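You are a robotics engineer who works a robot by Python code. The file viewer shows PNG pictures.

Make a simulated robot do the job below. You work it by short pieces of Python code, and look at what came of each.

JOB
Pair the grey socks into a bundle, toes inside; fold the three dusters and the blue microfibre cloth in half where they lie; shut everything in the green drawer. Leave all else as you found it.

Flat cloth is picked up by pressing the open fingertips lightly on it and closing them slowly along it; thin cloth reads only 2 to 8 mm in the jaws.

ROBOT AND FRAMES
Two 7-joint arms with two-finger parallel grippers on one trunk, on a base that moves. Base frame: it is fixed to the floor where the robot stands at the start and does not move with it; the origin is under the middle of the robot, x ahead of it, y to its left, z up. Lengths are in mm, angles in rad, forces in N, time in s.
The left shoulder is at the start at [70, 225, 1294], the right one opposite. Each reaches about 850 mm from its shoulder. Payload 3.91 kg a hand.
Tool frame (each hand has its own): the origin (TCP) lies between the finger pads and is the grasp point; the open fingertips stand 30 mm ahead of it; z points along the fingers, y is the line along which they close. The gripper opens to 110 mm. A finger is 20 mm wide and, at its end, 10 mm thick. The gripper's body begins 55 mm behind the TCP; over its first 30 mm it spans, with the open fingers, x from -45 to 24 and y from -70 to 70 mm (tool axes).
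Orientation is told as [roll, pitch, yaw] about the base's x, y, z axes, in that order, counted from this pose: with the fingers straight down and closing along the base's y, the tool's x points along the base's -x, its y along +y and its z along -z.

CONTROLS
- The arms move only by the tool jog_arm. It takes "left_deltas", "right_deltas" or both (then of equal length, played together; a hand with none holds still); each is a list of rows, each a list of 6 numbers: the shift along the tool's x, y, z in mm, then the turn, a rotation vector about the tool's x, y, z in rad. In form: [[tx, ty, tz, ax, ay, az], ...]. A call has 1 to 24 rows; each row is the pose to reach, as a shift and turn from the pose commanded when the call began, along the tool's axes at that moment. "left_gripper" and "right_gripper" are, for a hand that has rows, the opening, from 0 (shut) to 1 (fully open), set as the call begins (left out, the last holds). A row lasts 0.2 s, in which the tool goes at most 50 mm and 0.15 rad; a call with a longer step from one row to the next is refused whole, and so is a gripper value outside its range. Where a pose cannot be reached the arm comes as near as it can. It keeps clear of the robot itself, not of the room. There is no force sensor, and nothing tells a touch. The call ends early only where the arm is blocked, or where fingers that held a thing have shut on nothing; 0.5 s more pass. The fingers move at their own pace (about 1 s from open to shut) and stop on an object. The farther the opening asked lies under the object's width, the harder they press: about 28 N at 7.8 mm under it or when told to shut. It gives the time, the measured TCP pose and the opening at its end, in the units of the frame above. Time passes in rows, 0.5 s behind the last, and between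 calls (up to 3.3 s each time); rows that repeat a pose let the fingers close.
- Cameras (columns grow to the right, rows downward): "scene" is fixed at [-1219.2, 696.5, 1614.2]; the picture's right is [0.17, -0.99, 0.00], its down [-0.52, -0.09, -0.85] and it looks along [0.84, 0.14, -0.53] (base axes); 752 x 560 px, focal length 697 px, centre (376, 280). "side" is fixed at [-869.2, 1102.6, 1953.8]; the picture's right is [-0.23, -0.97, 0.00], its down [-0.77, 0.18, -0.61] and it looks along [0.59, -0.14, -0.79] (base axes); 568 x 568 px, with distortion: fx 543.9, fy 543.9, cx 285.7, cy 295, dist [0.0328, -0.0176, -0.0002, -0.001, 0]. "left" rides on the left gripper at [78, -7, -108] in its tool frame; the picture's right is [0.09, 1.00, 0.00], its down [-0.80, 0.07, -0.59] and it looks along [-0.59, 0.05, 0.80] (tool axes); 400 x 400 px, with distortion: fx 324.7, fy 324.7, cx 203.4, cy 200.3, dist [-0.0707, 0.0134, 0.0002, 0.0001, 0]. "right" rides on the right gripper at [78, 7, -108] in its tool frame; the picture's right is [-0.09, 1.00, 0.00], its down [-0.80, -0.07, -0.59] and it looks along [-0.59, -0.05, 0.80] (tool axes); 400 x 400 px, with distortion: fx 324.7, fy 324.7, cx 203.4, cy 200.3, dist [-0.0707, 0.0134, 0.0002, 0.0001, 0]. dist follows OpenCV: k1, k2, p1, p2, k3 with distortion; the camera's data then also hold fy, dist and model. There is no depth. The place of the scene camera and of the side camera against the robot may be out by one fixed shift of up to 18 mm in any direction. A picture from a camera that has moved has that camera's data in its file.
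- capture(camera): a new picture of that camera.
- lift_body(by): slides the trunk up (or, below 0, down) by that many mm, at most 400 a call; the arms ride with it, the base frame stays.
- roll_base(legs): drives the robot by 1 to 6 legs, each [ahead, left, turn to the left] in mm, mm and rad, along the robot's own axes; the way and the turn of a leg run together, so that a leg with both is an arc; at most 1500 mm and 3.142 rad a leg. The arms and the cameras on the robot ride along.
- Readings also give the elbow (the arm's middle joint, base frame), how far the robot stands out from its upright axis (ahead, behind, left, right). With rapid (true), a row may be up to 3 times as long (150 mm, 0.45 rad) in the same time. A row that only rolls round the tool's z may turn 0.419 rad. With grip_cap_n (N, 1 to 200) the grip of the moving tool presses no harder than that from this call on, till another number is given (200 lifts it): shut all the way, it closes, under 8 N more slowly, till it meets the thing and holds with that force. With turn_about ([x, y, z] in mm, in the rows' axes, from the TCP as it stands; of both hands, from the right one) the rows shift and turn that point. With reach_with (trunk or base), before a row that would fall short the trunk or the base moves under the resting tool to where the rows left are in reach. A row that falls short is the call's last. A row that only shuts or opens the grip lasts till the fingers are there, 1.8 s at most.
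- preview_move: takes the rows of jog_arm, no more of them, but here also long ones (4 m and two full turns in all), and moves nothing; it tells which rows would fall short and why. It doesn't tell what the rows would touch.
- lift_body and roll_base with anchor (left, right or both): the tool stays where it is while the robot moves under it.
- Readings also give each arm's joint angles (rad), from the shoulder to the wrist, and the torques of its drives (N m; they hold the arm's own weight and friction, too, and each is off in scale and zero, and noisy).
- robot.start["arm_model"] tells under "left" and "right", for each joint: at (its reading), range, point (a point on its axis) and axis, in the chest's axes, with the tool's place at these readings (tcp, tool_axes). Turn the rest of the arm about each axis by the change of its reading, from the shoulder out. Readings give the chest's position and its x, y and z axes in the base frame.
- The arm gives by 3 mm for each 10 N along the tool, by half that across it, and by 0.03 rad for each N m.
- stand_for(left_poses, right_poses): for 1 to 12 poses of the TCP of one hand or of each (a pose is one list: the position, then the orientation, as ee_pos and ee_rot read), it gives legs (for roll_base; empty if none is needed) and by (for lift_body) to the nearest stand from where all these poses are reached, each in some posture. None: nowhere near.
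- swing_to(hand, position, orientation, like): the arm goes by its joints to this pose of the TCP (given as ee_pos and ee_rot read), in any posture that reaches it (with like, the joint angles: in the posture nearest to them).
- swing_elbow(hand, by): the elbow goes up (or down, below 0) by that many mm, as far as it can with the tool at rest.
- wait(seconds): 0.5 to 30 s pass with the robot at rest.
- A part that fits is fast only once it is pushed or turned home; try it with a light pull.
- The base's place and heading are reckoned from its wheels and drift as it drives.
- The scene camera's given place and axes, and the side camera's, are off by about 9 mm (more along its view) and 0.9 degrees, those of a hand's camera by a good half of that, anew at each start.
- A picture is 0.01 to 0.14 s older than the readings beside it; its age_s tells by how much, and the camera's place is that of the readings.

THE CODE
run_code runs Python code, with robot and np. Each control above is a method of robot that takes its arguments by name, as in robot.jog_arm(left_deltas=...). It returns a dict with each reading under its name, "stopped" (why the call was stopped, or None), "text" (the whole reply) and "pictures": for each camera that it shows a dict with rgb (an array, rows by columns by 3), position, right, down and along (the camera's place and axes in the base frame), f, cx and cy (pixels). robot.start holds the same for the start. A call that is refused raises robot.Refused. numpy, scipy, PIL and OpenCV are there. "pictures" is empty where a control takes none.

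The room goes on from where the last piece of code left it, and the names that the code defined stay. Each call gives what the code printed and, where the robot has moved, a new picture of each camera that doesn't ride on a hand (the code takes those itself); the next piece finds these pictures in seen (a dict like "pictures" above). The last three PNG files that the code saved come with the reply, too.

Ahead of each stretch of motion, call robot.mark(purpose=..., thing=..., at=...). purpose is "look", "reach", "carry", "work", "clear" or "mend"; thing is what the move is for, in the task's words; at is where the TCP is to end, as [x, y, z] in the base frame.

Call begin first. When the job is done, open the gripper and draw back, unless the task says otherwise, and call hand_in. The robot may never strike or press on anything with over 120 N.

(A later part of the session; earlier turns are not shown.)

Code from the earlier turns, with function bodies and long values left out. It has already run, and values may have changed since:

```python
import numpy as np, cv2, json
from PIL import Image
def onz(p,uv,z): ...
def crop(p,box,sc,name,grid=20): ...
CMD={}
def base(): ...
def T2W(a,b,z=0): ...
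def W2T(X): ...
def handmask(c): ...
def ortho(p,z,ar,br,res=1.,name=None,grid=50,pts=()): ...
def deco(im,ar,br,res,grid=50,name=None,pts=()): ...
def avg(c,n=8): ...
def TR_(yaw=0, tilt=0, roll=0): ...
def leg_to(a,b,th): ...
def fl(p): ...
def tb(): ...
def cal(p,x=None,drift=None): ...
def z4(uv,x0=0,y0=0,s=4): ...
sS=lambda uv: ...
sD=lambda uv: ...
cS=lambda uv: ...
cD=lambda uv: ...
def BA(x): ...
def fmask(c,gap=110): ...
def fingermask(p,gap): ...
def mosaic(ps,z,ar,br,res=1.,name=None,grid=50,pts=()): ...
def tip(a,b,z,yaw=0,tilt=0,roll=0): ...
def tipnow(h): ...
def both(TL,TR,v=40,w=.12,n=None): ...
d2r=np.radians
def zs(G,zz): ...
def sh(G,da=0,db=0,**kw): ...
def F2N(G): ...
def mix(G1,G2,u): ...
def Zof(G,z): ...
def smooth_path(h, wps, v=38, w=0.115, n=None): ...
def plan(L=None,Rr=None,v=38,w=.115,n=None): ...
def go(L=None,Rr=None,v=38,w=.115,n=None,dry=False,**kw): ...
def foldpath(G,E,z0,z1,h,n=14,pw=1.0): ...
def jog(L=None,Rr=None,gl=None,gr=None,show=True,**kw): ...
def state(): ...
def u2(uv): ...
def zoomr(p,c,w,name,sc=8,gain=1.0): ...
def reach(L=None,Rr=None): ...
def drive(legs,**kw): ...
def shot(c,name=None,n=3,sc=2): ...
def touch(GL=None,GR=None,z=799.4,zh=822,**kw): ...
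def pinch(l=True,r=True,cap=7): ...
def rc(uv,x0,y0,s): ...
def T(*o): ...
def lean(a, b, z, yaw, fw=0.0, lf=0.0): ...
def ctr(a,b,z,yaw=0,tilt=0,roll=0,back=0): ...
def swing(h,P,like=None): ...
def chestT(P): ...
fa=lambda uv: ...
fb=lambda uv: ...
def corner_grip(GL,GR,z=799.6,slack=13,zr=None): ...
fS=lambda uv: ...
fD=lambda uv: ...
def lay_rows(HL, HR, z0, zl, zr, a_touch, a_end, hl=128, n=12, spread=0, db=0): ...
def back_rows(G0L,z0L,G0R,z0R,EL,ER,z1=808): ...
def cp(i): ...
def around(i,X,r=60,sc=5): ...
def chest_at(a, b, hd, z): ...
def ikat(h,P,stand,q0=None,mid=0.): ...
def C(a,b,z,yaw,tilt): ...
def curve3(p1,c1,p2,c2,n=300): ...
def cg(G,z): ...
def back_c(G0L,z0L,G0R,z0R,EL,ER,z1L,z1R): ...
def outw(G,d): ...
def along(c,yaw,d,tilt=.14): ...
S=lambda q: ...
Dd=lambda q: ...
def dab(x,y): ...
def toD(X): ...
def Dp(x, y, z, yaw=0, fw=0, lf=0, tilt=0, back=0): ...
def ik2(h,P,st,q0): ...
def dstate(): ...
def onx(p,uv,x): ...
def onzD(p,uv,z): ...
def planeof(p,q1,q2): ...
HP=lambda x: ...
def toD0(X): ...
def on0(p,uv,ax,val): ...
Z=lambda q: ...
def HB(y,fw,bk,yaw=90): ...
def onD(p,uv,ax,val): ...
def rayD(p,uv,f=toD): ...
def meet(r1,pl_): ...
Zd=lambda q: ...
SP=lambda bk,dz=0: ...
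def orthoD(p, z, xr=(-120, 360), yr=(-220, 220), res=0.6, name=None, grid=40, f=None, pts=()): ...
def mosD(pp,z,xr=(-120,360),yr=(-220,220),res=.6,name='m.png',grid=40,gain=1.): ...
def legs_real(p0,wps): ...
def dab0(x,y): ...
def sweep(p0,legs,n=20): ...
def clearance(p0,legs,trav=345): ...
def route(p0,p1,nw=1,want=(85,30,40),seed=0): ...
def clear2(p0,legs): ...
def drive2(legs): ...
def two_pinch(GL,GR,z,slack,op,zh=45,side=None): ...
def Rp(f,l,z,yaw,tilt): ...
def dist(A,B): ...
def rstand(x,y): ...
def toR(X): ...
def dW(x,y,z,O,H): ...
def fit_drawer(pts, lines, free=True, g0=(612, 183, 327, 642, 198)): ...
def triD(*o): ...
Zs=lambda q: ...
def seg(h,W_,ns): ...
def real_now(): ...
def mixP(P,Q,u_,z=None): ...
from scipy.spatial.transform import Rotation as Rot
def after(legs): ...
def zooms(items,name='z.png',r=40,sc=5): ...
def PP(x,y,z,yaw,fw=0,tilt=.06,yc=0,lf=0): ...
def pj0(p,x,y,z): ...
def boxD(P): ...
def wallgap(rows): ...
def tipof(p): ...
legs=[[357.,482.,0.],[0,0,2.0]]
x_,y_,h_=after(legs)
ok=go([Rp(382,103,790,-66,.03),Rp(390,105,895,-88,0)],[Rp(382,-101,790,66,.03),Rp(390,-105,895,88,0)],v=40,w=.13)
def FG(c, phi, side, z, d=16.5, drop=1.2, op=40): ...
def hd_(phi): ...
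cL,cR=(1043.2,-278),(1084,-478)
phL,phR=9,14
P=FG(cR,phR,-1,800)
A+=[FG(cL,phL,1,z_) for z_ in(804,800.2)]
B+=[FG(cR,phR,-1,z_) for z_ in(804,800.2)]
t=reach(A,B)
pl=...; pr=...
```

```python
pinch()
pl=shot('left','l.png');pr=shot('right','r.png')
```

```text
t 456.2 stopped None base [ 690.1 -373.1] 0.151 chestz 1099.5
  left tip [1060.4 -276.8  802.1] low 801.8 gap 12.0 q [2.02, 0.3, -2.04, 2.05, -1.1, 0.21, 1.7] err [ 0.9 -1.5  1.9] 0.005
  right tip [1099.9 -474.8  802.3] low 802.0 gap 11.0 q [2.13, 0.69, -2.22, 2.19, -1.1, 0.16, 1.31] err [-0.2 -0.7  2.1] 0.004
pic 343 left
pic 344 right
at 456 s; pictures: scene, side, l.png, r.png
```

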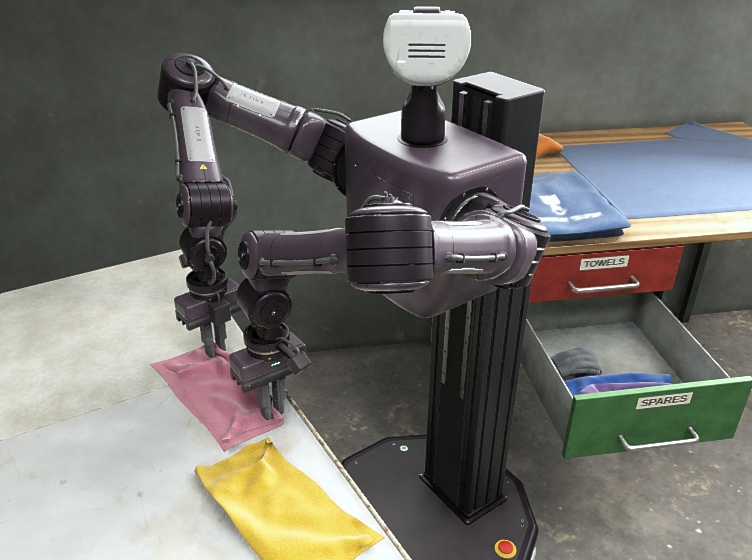

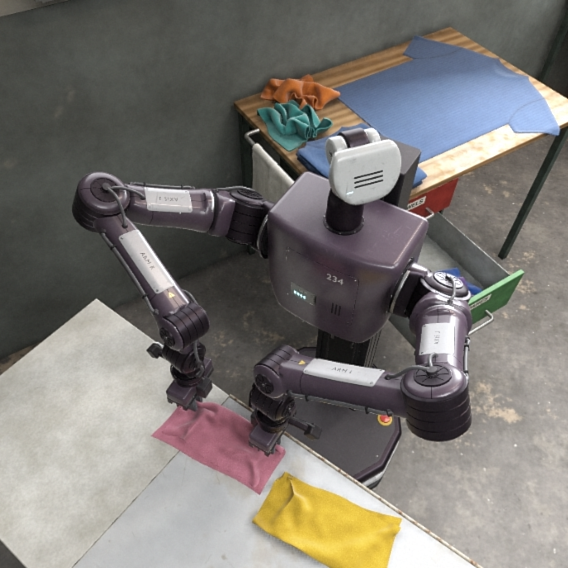

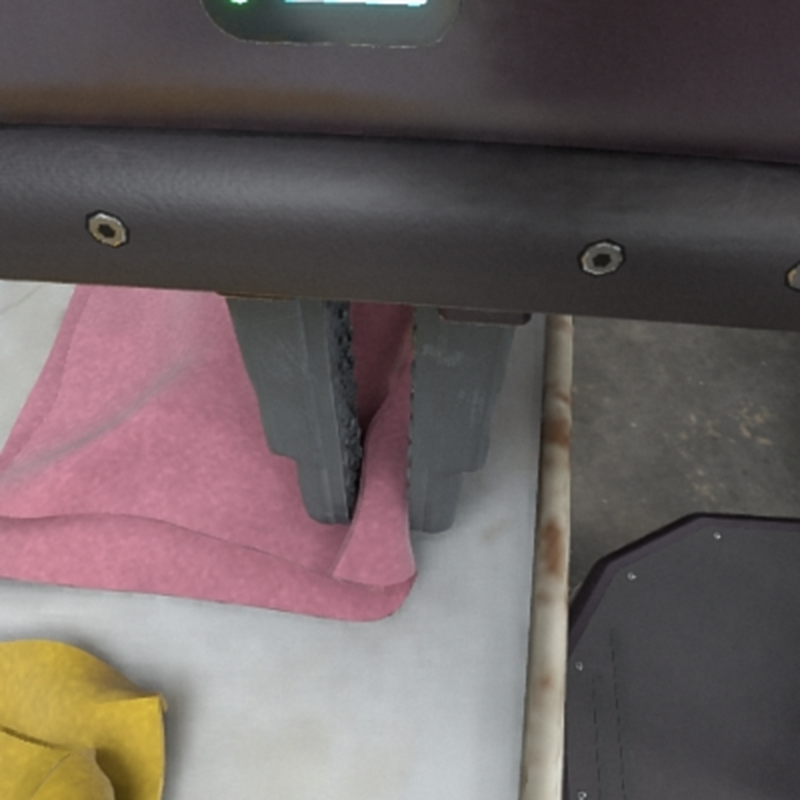

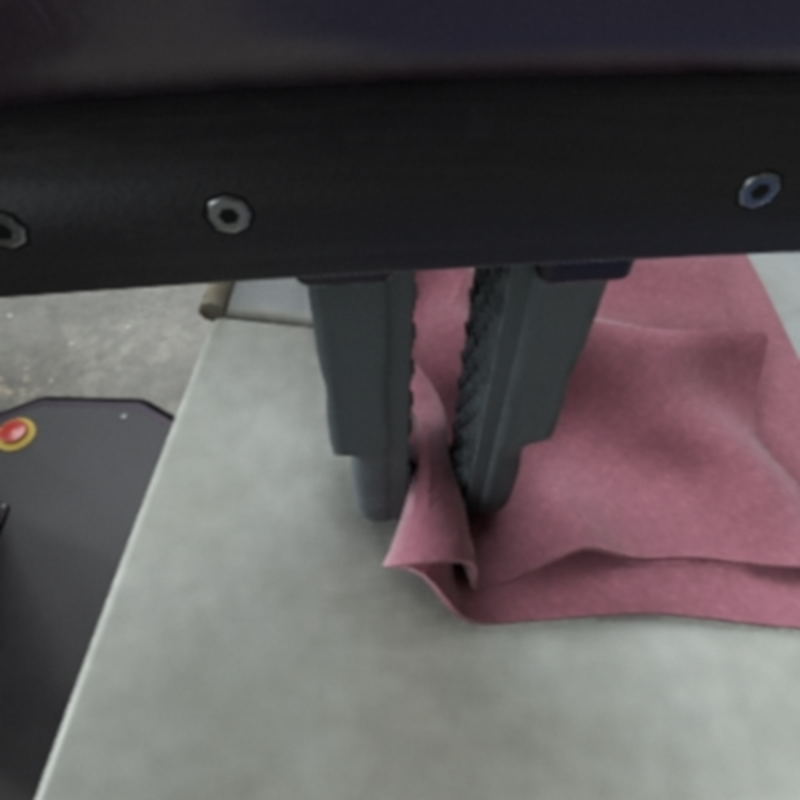

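```python
jog([FG(cL,phL,1,801.3)],[FG(cR,phR,-1,801.3)],gl=0,gr=0,grip_cap_n=20)
pl=shot('left','l.png');pr=shot('right','r.png')
```

```text
t 457.1 stopped None base [ 690.1 -373.1] 0.151 chestz 1099.4
  left tip [1059.8 -276.7  802.4] low 802.2 gap 10.6 q [2.02, 0.31, -2.04, 2.05, -1.1, 0.21, 1.7] err [ 0.3 -1.3  1.1] 0.002
  right tip [1099.9 -474.8  802.8] low 802.6 gap 8.4 q [2.13, 0.7, -2.22, 2.19, -1.1, 0.17, 1.31] err [-0.1 -0.8  1.5] 0.005
pic 345 left
pic 346 right
at 457 s; pictures: scene, side, l.png, r.png
```

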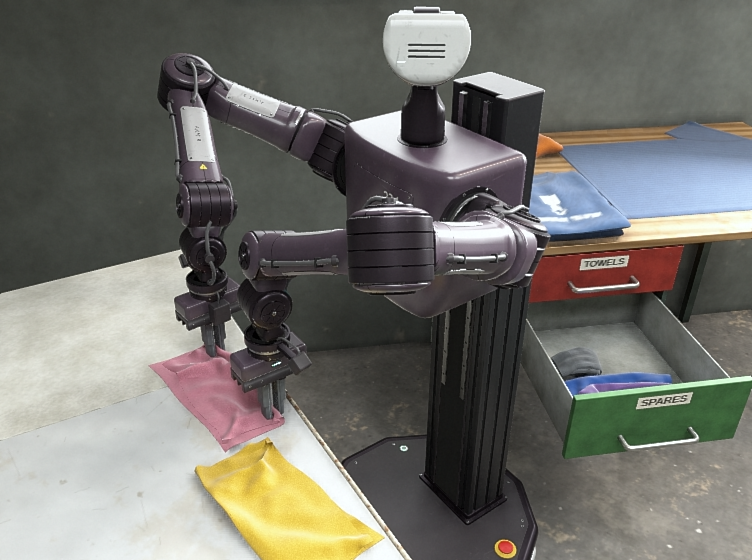

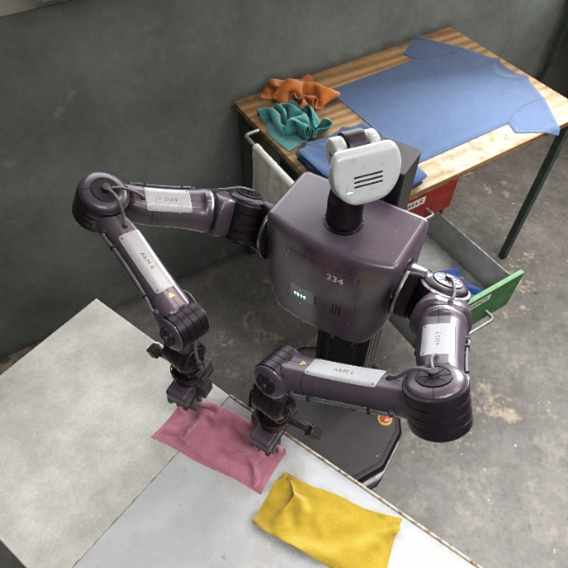

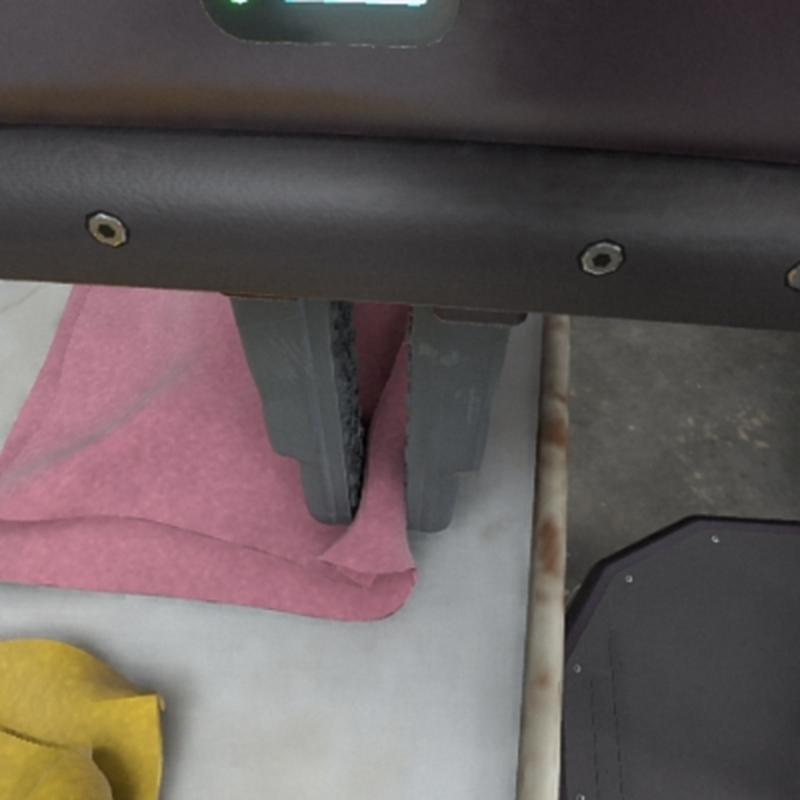

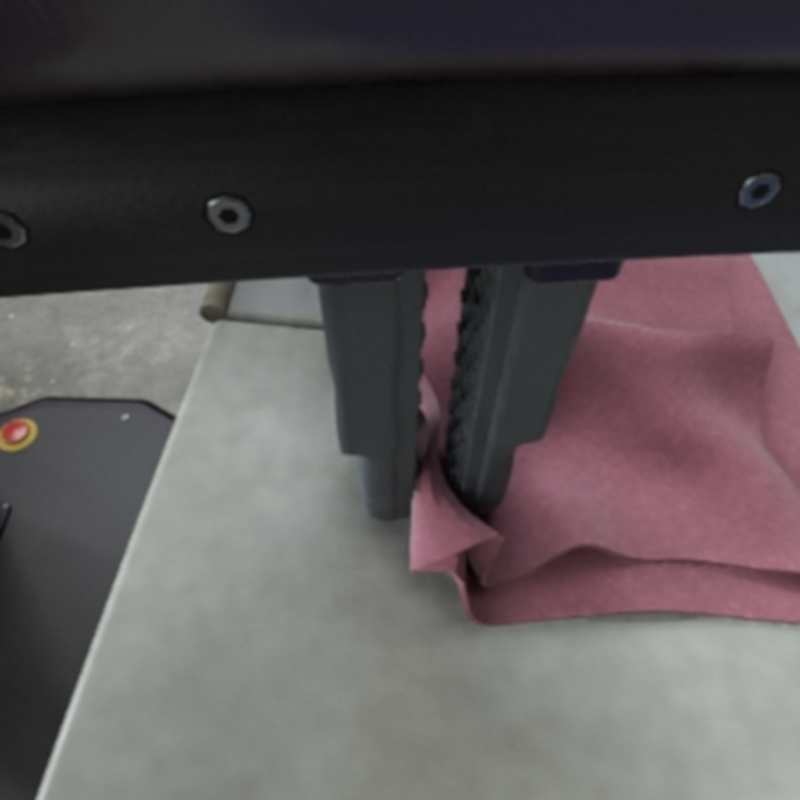

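```python
PL,PR=CMD['left'],CMD['right']
tl=PL[0]+30*PL[1][:,2];tr=PR[0]+30*PR[1][:,2];Wd=np.linalg.norm(tl-tr);print(Wd,toR(tl),toR(tr))
LC=Rp(440,Wd/2,1000,-92,0);RC=Rp(440,-Wd/2,1000,93,0)
Lw=[mixP(PL,LC,.05,825),mixP(PL,LC,.3,880),mixP(PL,LC,.7,950),LC];Rw=[mixP(PR,RC,.05,825),mixP(PR,RC,.3,880),mixP(PR,RC,.7,950),RC]
A,B=plan(Lw,Rw,v=26)
print(len(A),reach(A,B),[round(float(np.linalg.norm((a[0]+30*a[1][:,2])-(b[0]+30*b[1][:,2])))) for a,b in zip(A,B)])
print([W2T(a[0]+30*a[1][:,2]).round().tolist() for a in A])
```

```text
202.6797412897437 [380.  41. 801.] [ 390. -161.  801.]
11 every row is in reach [203, 203, 203, 203, 203, 203, 203, 203, 203, 203, 203]
[[1061.0, -273.0, 815.0], [1064.0, -270.0, 833.0], [1068.0, -264.0, 852.0], [1073.0, -257.0, 872.0], [1078.0, -250.0, 893.0], [1085.0, -241.0, 915.0], [1090.0, -233.0, 935.0], [1096.0, -225.0, 955.0], [1102.0, -218.0, 973.0], [1107.0, -211.0, 989.0], [1110.0, -207.0, 1000.0]]
at 457 s; pictures: scene, side
```

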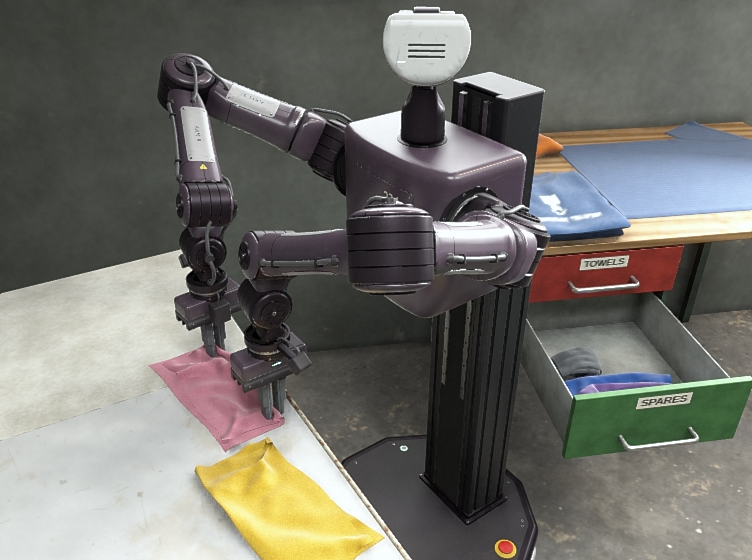

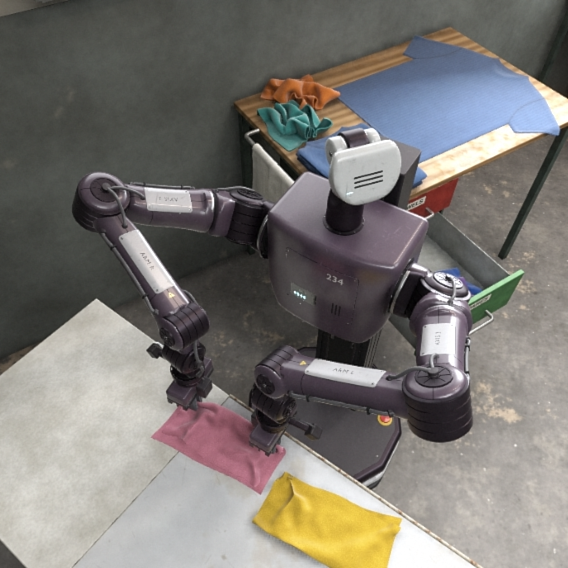

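```python
robot.mark(purpose='carry',thing='folded pink duster',at=[float(v) for v in RC[0]])
fwd=T2W(np.cos(d2r(11.5)),np.sin(d2r(11.5)),0)-T2W(0,0,0)
def up(P,dz,df): return (P[0]+np.array([0,0,dz])+fwd*df,P[1])
st_=[(8,1),(24,4),(46,10),(68,18),(84,25)]
A=[up(PL,*s) for s in st_];B=[up(PR,*s) for s in st_]
t=reach(A,B);print(t)
jog(A,B);pl=shot('left','l.png');pr=shot('right','r.png');pc=shot('scene');crop(pc,(130,280,330,470),5,'c.png')
```

```text
every row is in reach
t 459.3 stopped None base [ 690.1 -373.1] 0.151 chestz 1099.3
  left tip [1084.2 -270.1  885. ] low 884.7 gap 10.6 q [2.18, 0.35, -1.95, 1.99, -1.2, 0.43, 1.61] err [ 0.2  0.3 -0.3] 0.003
  right tip [1124.9 -468.7  884.7] low 884.5 gap 2.8 q [2.3, 0.69, -2.13, 2.12, -1.22, 0.4, 1.25] err [ 0.5  0.2 -0.6] 0.005
pic 347 left
pic 348 right
pic 349 scene
at 459 s; pictures: scene, side, l.png, r.png, c.png
```

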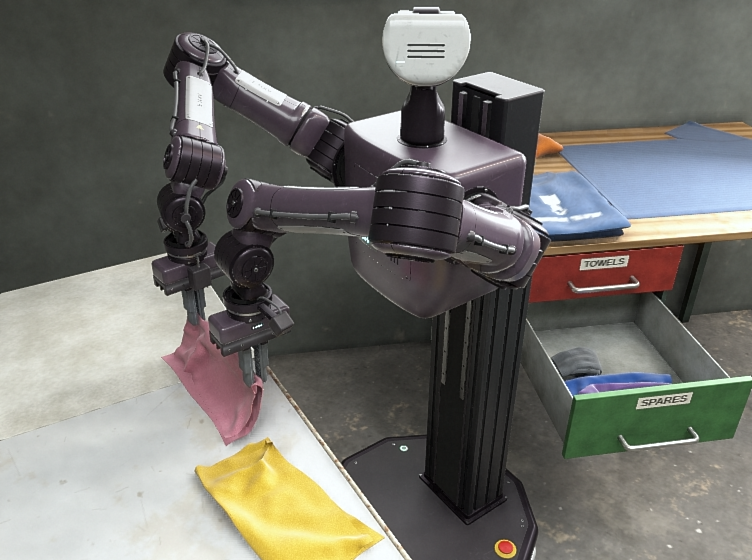

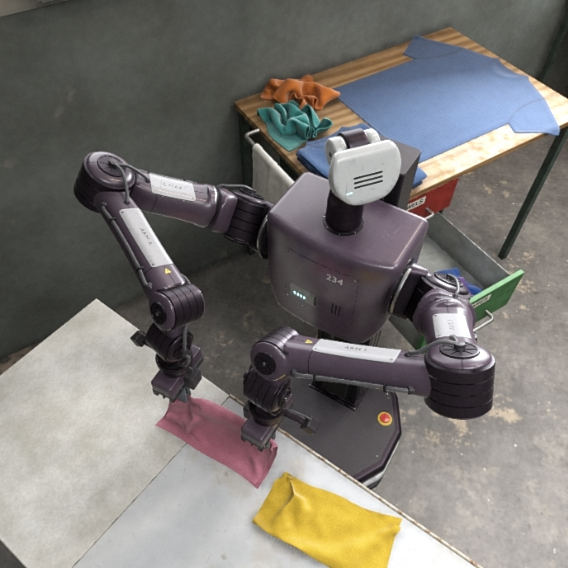

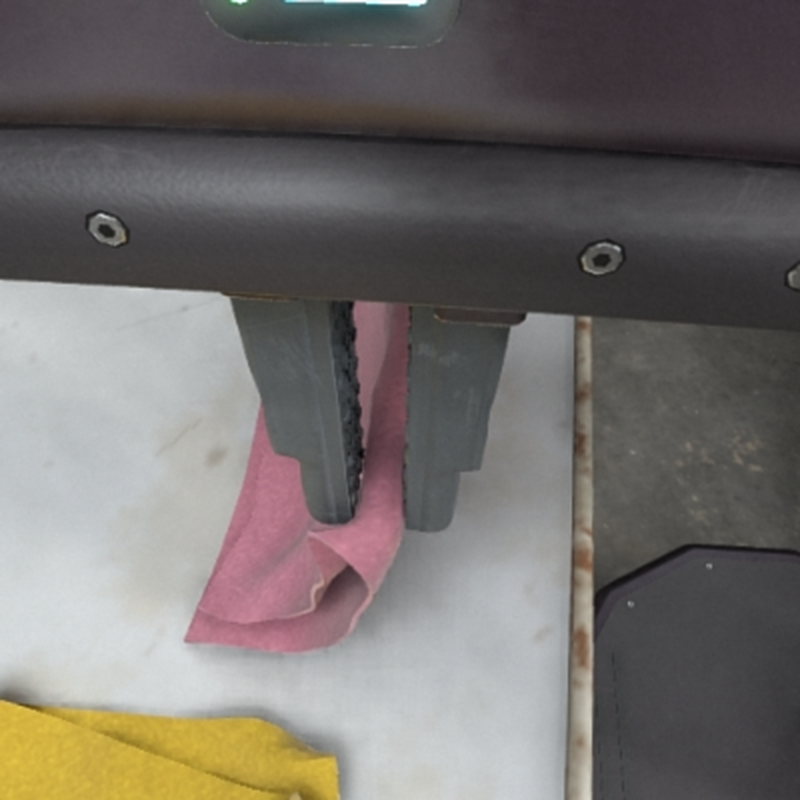

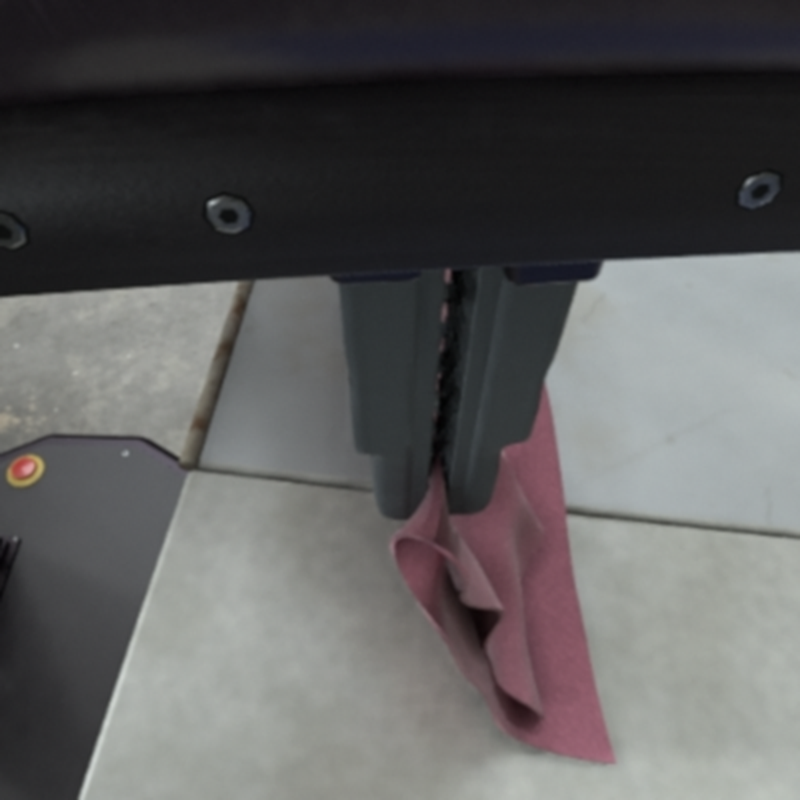

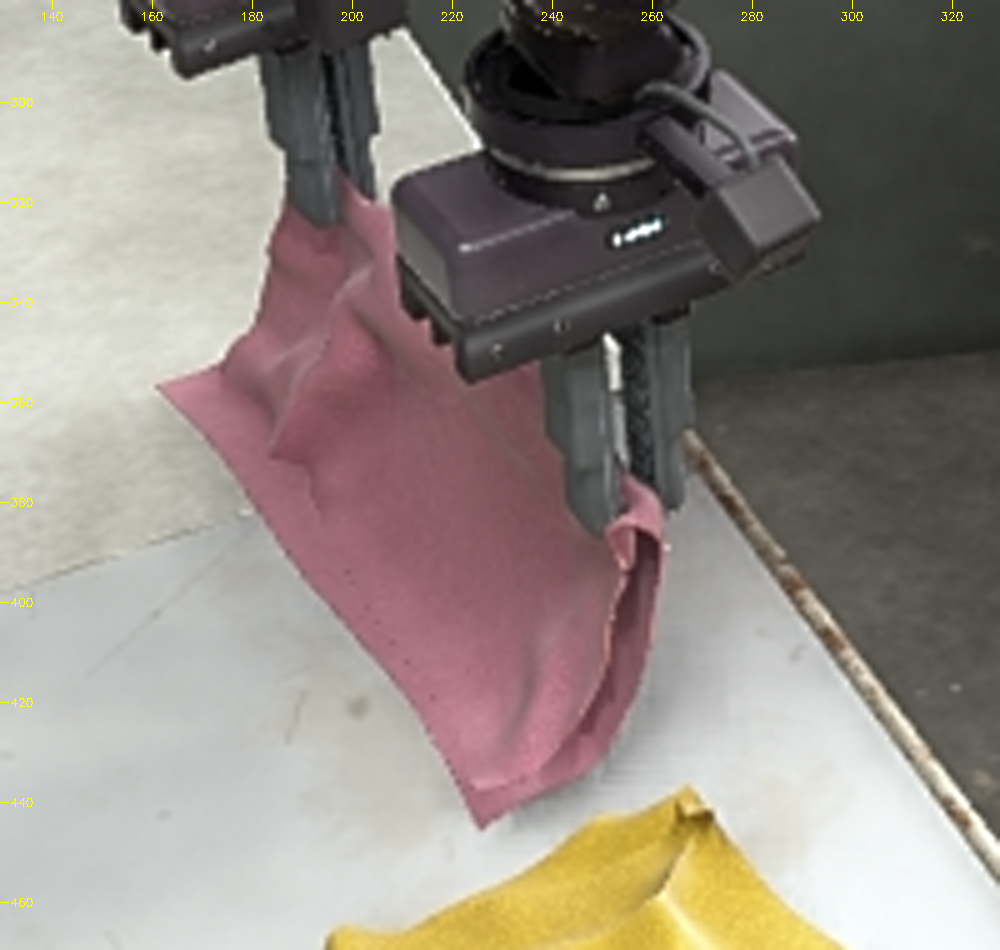

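```python
PL,PR=CMD['left'],CMD['right']
LC=Rp(440,Wd/2-.5,1010,-92,0);RC=Rp(440,-Wd/2+.5,1010,93,0)
Lw=[up(PL,45,12),mixP(up(PL,45,12),LC,.5,980),LC];Rw=[up(PR,45,12),mixP(up(PR,45,12),RC,.5,980),RC]
A,B=plan(Lw,Rw,v=24)
print(len(A),reach(A,B),[round(float(np.linalg.norm((a[0]+30*a[1][:,2])-(b[0]+30*b[1][:,2])))) for a,b in zip(A,B)])
jog(A,B,grip_cap_n=13);pl=shot('left','l.png');pr=shot('right','r.png')
REAL=np.array([673,-386,.123]);legs=route(REAL,rstand(615,0),1,want=(85,30,40))
```

```text
8 every row is in reach [203, 203, 203, 202, 202, 202, 202, 202]
t 462.1 stopped None base [ 690.1 -373.1] 0.151 chestz 1099.5
  left tip [1109.7 -206.  1009.9] low 1009.8 gap 10.6 q [2.54, 0.41, -2.11, 1.83, -1.28, 0.81, 1.26] err [-0.1  1.  -0.1] 0.006
  right tip [1141.  -406.4 1010.3] low 1010.3 gap 2.8 q [2.53, 0.41, -2.1, 1.82, -1.28, 0.81, 1.25] err [0.8 0.2 0.3] 0.003
pic 350 left
pic 351 right
[[672.38, -385.29, -1.91], [334.78, 113.08, -1.91]] [[-1.12, -0.04, -2.03], [-358.51, -483.55, -0.0]] [ 86.  39. 105.] 11.1
at 462 s; pictures: scene, side, l.png, r.png
```

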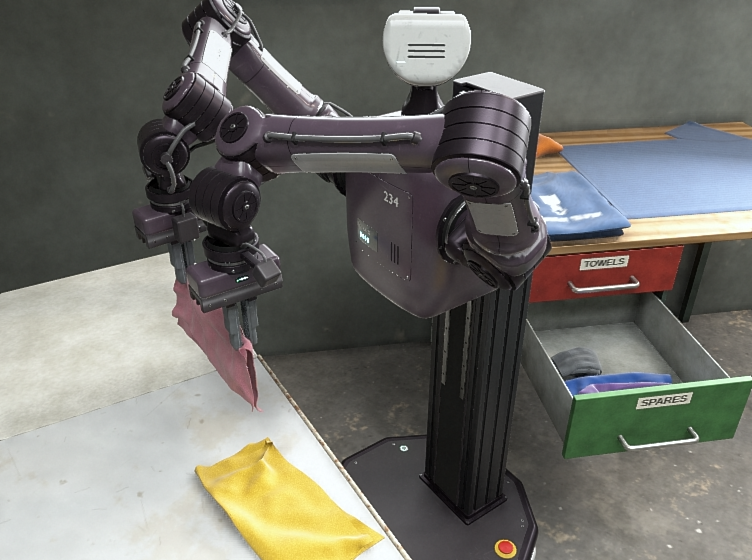

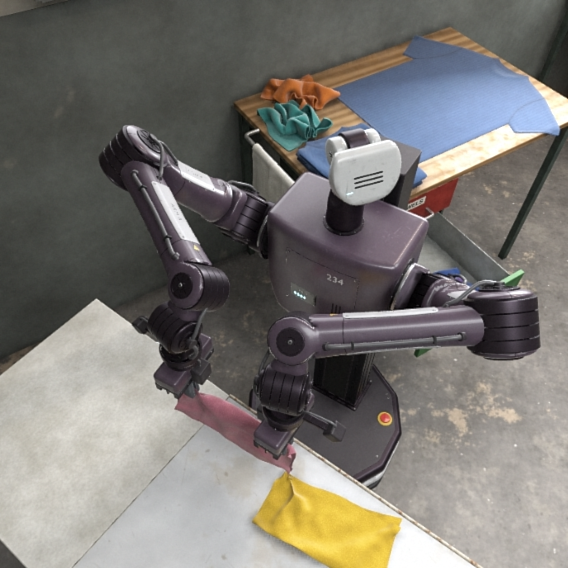

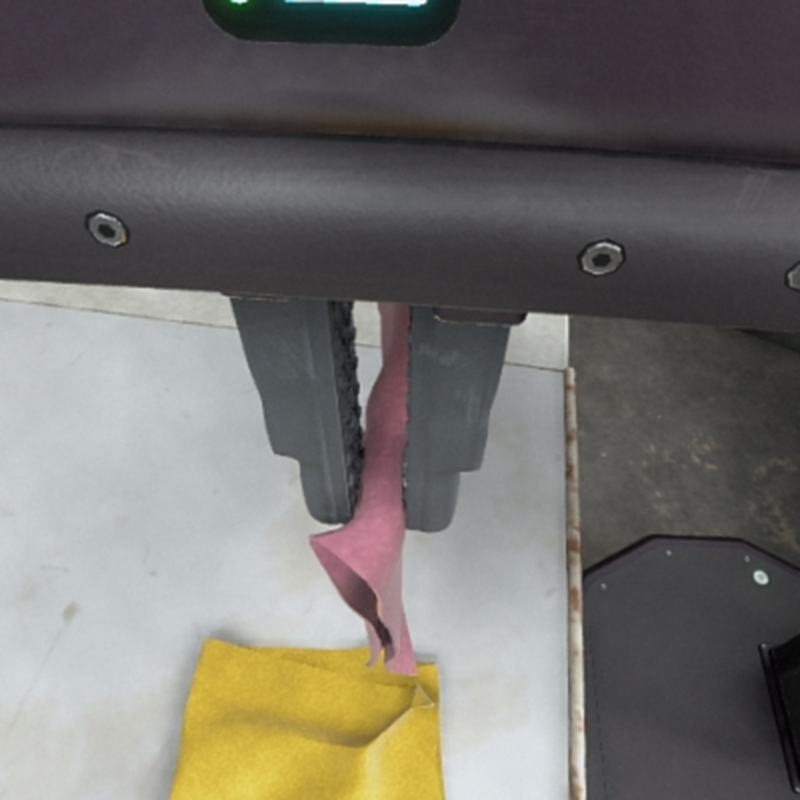

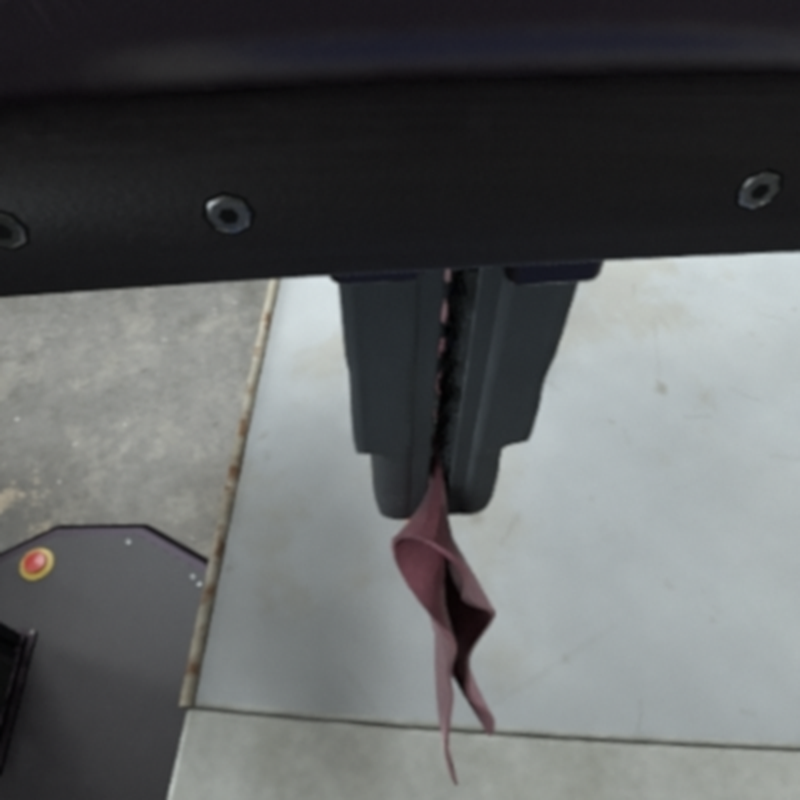

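```python
legs=[[0,0,-2.032],[-360,-482,0]]
x_,y_,h_=after(legs)
robot.mark(purpose='carry',thing='folded pink duster to the green drawer',at=[float(x_+440*np.cos(h_)+101*np.sin(h_)),float(y_+440*np.sin(h_)-101*np.cos(h_)),1040.])
r=drive2(legs)
pl=shot('left','l.png');pr=shot('right','r.png')
```

```text
t 470.9 stopped None base [315.1  95.7] -1.828 chestz 1099.5
  left tip [ 303.3 -354.7 1010. ] low 1010.0 gap 2.4 q [2.53, 0.41, -2.1, 1.83, -1.28, 0.81, 1.26] err [ 0. -0.  0.] 0.0
  right tip [ 107.1 -303.1 1010.2] low 1010.2 gap 3.2 q [2.53, 0.41, -2.1, 1.83, -1.28, 0.81, 1.25] err [ 0. -0.  0.] 0.0
time: 470.9 | left_ee_pos: [85.5, 458.9, 1040.0] | left_ee_rot: [-0.003, -0.002, -1.185] | left_finger_gap: 2.4 | left_joint angles: [2.534, 0.414, -2.105, 1.827, -1.27
pic 352 left
pic 353 right
at 472 s; pictures: scene, side, l.png, r.png
```

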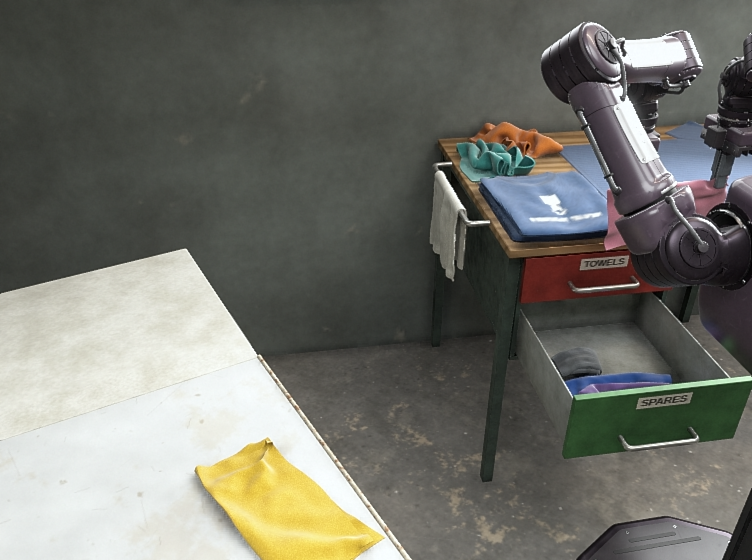

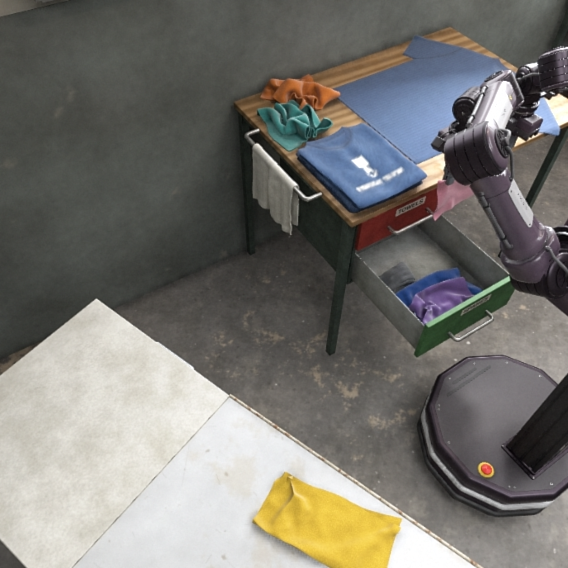

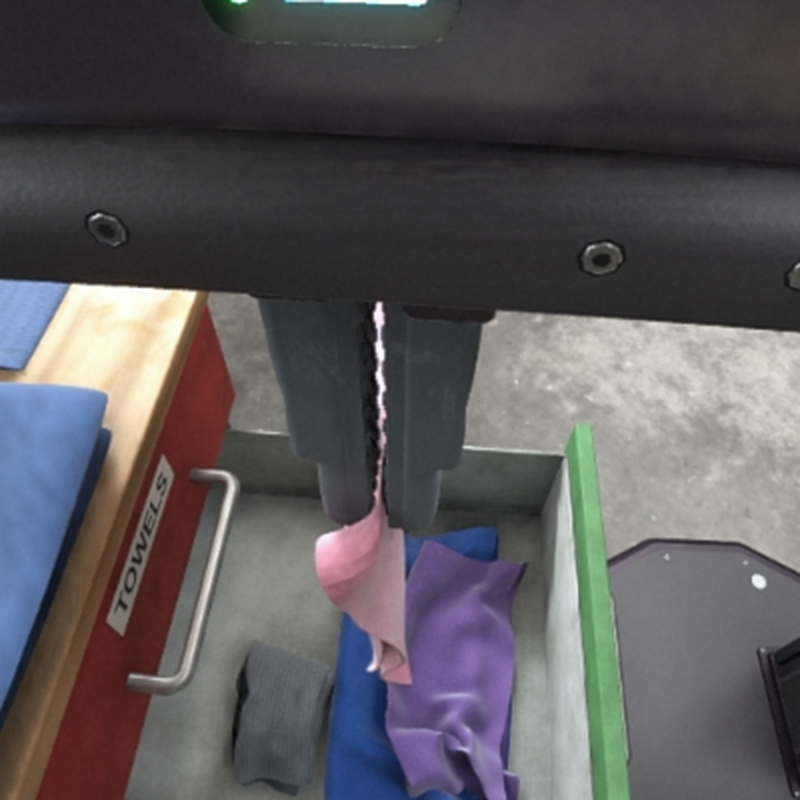

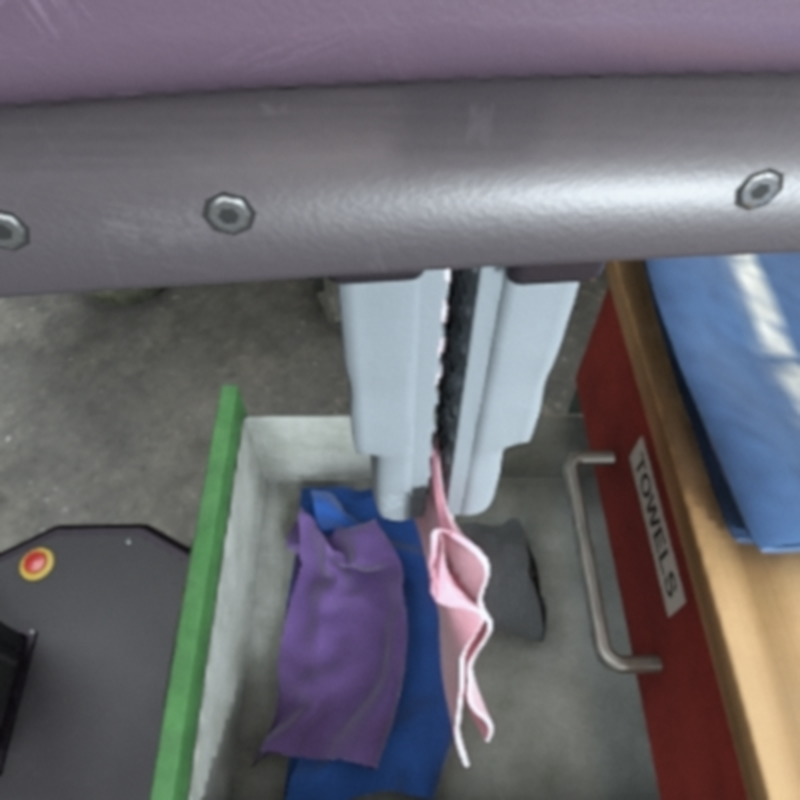

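```python
zooms([('l.png',(566,456)),('l.png',(235,393)),('r.png',(245,417)),('r.png',(577,380)),('l.png',(260,431)),('l.png',(480,449)),('r.png',(320,416)),('r.png',(560,414))],r=30,sc=5)
x=fit_drawer([(pl,(566,456),'FR'),(pl,(235,393),'RR'),(pr,(245,417),'FL'),(pr,(577,380),'RL')],[(pl,(260,431),-1),(pl,(480,449),-1),(pr,(320,416),1),(pr,(560,414),1)])
```

```text
[ 166.49  -499.57    -1.866  607.913  181.374  327.457  644.028  199.332] [ 0.1  0.3  0.7 -0.2  0.1  1.1  0.7  0.  -0.1  0.1 -0.6  1.5 -0.3 -0.3
  0.1  0.3  0.3]
at 472 s; pictures: z.png
```

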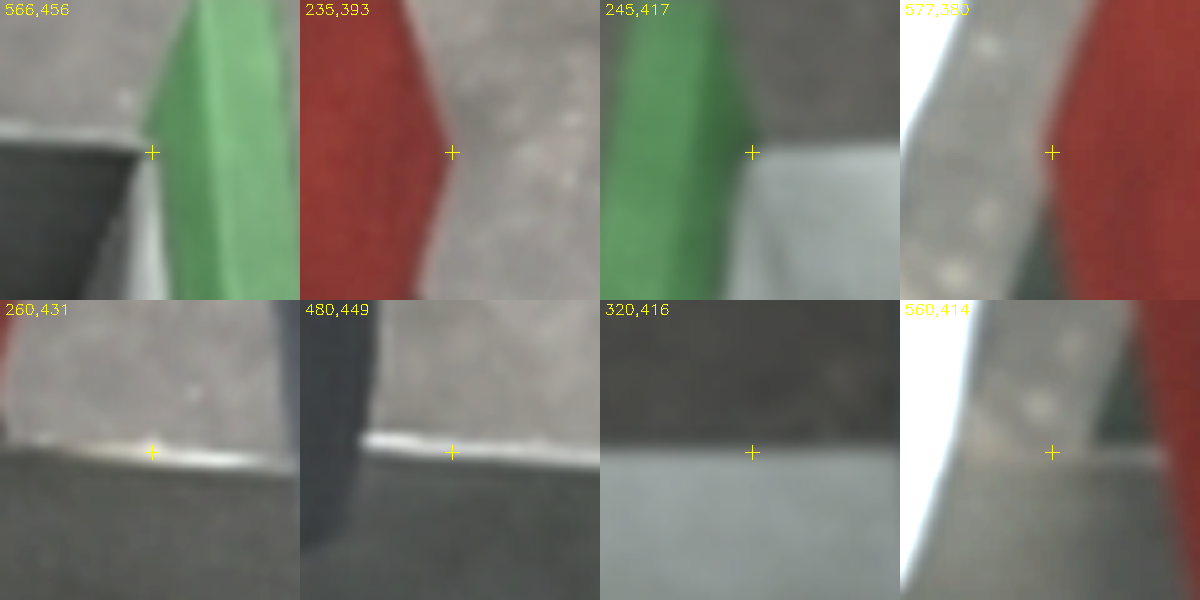

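```python
DO=x[:2].copy();HD=x[2];dstate();print(real_now())
pc=shot('scene');ps=shot('side');crop(pc,(590,160,752,270),6,'c.png',10);crop(ps,(420,160,490,240),10,'s.png',10)
print(triD((pl,u2((411,683))),(ps,(435,220.5))),triD((pl,u2((369,670))),(ps,(435,220.5))))
for uv in[(411,683),(369,670)]: print([onD(pl,u2(uv),2,z).tolist() for z in(880,895,910)])
for uv in[(466,765),(490,740)]: print([onD(pr,u2(uv),2,z).tolist() for z in(880,895,910)])
mosD([pl,pr],495,xr=(-20,340),yr=(-200,200),res=.5,gain=1.2,grid=20);
```

```text
D base [612.8 -31. ] 0.038 left [ 178.4   88.8 1010. ] elbow [ 387.  309. 1325.] right [ 170.7 -113.9 1010.2] elbow [ 363. -349. 1326.] 
[304.83697798 121.27433313  -1.87153714]
pic 354 scene
pic 355 side
(array([189., 108., 889.]), [1.9, 1.9]) (array([175.,  97., 873.]), [3.0, 3.0])
[[190.4, 104.4, 880.0], [190.3, 107.9, 895.0], [190.1, 111.3, 910.0]]
[[173.5, 101.1, 880.0], [174.3, 104.7, 895.0], [175.1, 108.3, 910.0]]
[[151.9, -159.8, 880.0], [153.5, -161.4, 895.0], [155.0, -163.0, 910.0]]
[[142.6, -151.4, 880.0], [144.7, -153.5, 895.0], [146.7, -155.6, 910.0]]
at 472 s; pictures: c.png, s.png, m.png
```

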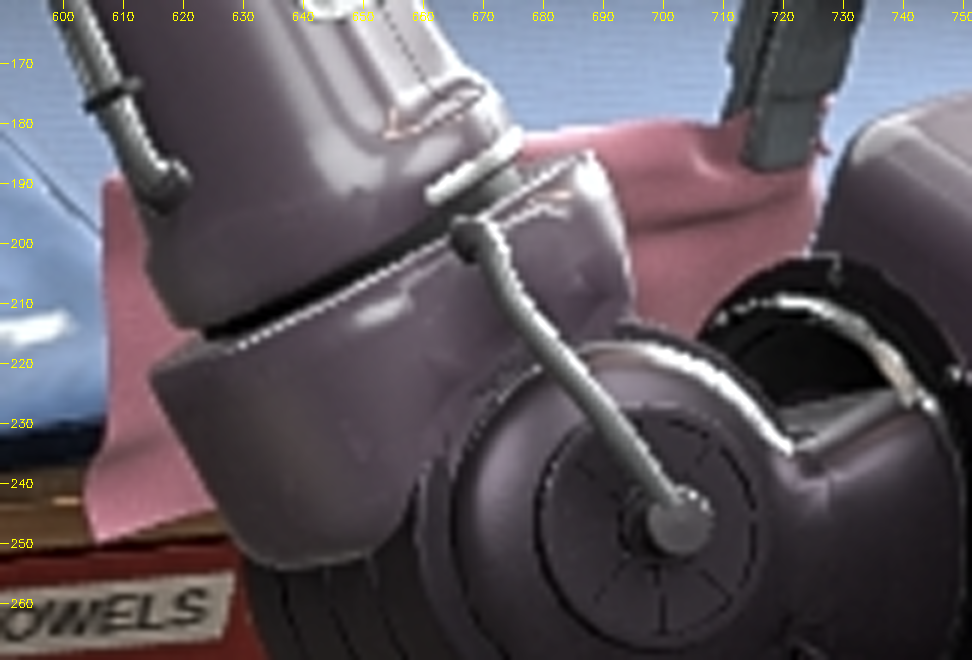

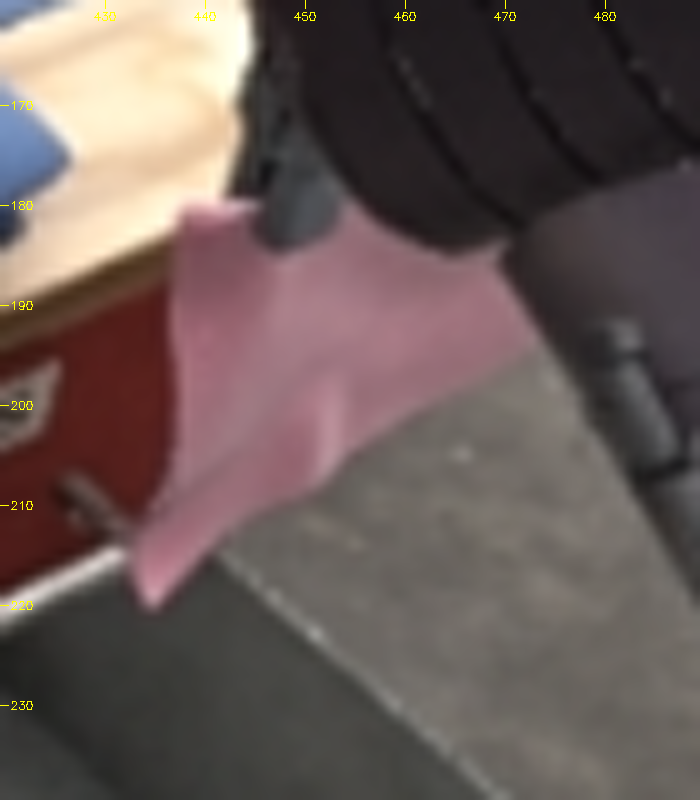

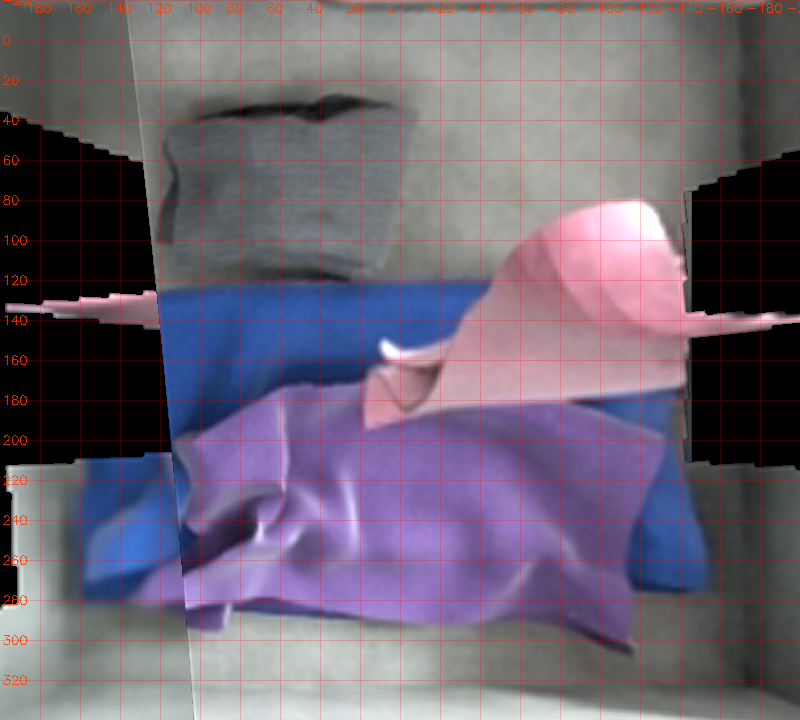

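```python
hw=Wd/2-.5;yc=10
def pair(x_,z_,fw,dzl=0,yc=yc): return (x_,yc+hw,z_+dzl,-92,fw,0,0),(x_,yc-hw,z_,93,fw,0,0)
A,B=plan([Dp(*pair(165,850,.04,yc=-2)[0]),Dp(*pair(138,700,.11,yc=8)[0]),Dp(*pair(129,640,.12)[0])],[Dp(*pair(165,850,.04,yc=-2)[1]),Dp(*pair(138,700,.11,yc=8)[1]),Dp(*pair(129,640,.12)[1])],v=42)
print(len(A))
way=[(129,640,.12,0),(133,622,.11,0),(152,606,.07,0),(183,579,0,2),(215,549,-.1,5),(243,523,-.17,8),(257,511,-.2,8)]
ns=[1,2,2,2,2,2]
A+=seg('left',[pair(*w_)[0] for w_ in way],ns);B+=seg('right',[pair(*w_)[1] for w_ in way],ns)
print(len(A),[round(float(np.linalg.norm((a[0]+30*a[1][:,2])-(b[0]+30*b[1][:,2])))) for a,b in zip(A,B)])
print([toD(a[0]+30*a[1][:,2]).round().tolist() for a in A])
print(wallgap(A),wallgap(B),min(boxD(P)[:,0].min() for P in A+B))
t=reach(A,B);print(t)
```

```text
12
23 [203, 202, 202, 202, 202, 202, 202, 202, 202, 202, 202, 202, 202, 202, 202, 202, 202, 202, 202, 202, 202, 202, 202]
[[177.0, 90.0, 988.0], [174.0, 92.0, 960.0], [172.0, 94.0, 930.0], [169.0, 96.0, 896.0], [166.0, 98.0, 860.0], [160.0, 101.0, 822.0], [154.0, 103.0, 787.0], [147.0, 105.0, 751.0], [141.0, 108.0, 718.0], [136.0, 109.0, 686.0], [132.0, 110.0, 660.0], [129.0, 111.0, 640.0], [133.0, 111.0, 622.0], [142.0, 111.0, 614.0], [152.0, 111.0, 606.0], [167.0, 111.0, 593.0], [183.0, 111.0, 581.0], [199.0, 111.0, 567.0], [215.0, 111.0, 554.0], [229.0, 111.0, 542.0], [243.0, 111.0, 531.0], [250.0, 111.0, 525.0], [257.0, 111.0, 519.0]]
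[33. 17.] [25. 16.] 68.52714564717527
every row is in reach
at 472 s; pictures: scene, side
```

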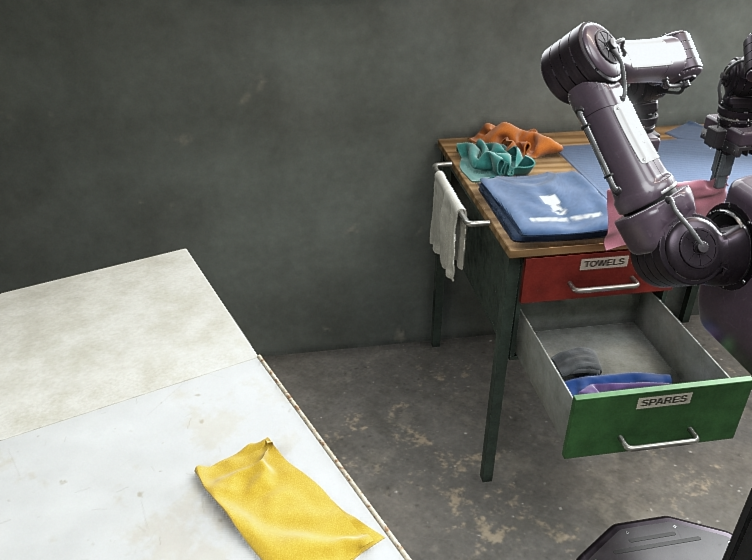

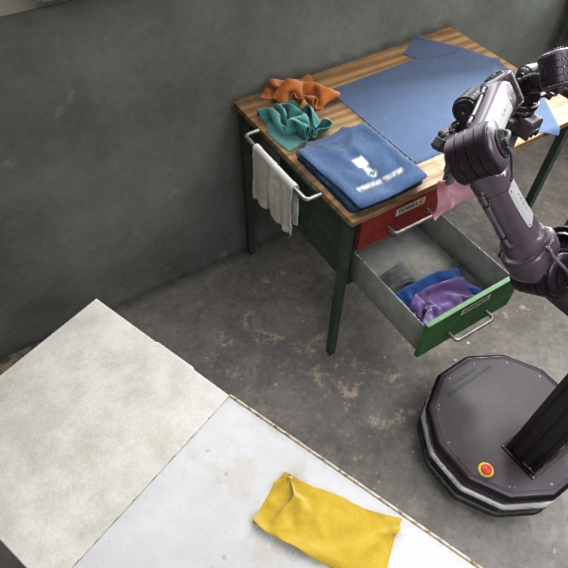

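```python
A=A[:12];B=B[:12]
way=[(129,640,.12,0),(132,621,.11,0),(158,606,.06,0),(190,582,-.01,2),(220,551,-.1,5),(244,524,-.17,8),(257,511,-.2,8)]
A+=seg('left',[pair(*w_)[0] for w_ in way],ns);B+=seg('right',[pair(*w_)[1] for w_ in way],ns)
t=reach(A,B);print(t)
robot.mark(purpose='carry',thing='folded pink duster onto the stack in the green drawer',at=[float(v) for v in B[-1][0]])
if 'every' in t:
    jog(A,B);dstate();pl=shot('left','l.png');pr=shot('right','r.png');ps=shot('side');pc=shot('scene');crop(ps,(380,240,500,340),6,'s.png',10);crop(pc,(550,330,700,430),6,'c.png',10)
    Image.fromarray(np.hstack([np.array(Image.open('s.png')),np.array(Image.open('c.png'))])).save('z.png')
    Image.open('l.png').save('l.png');Image.open('r.png').save('r.png')
```

```text
every row is in reach
t 477.4 stopped None base [315.   95.9] -1.828 chestz 1100.0
  left tip [ 346.9 -286.6  519.1] low 517.8 gap 2.4 q [1.26, 0.38, -2.17, 1.44, -0.93, -0.04, 1.02] err [-0.4 -0.6  0.1] 0.004
  right tip [ 154.7 -227.3  510.7] low 509.3 gap 3.2 q [1.21, 0.26, -2.13, 1.37, -0.94, -0.04, 1.13] err [ 0.4 -0.  -0.3] 0.002
 D base [612.9 -31. ] 0.038 left [256.2 110.6 519.1] elbow [ 289.  303. 1002.] right [257.1 -90.4 510.7] elbow [ 263. -301.  986.] 
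pic 356 left
pic 357 right
pic 358 side
pic 359 scene
at 477 s; pictures: scene, side, z.png, l.png, r.png
```

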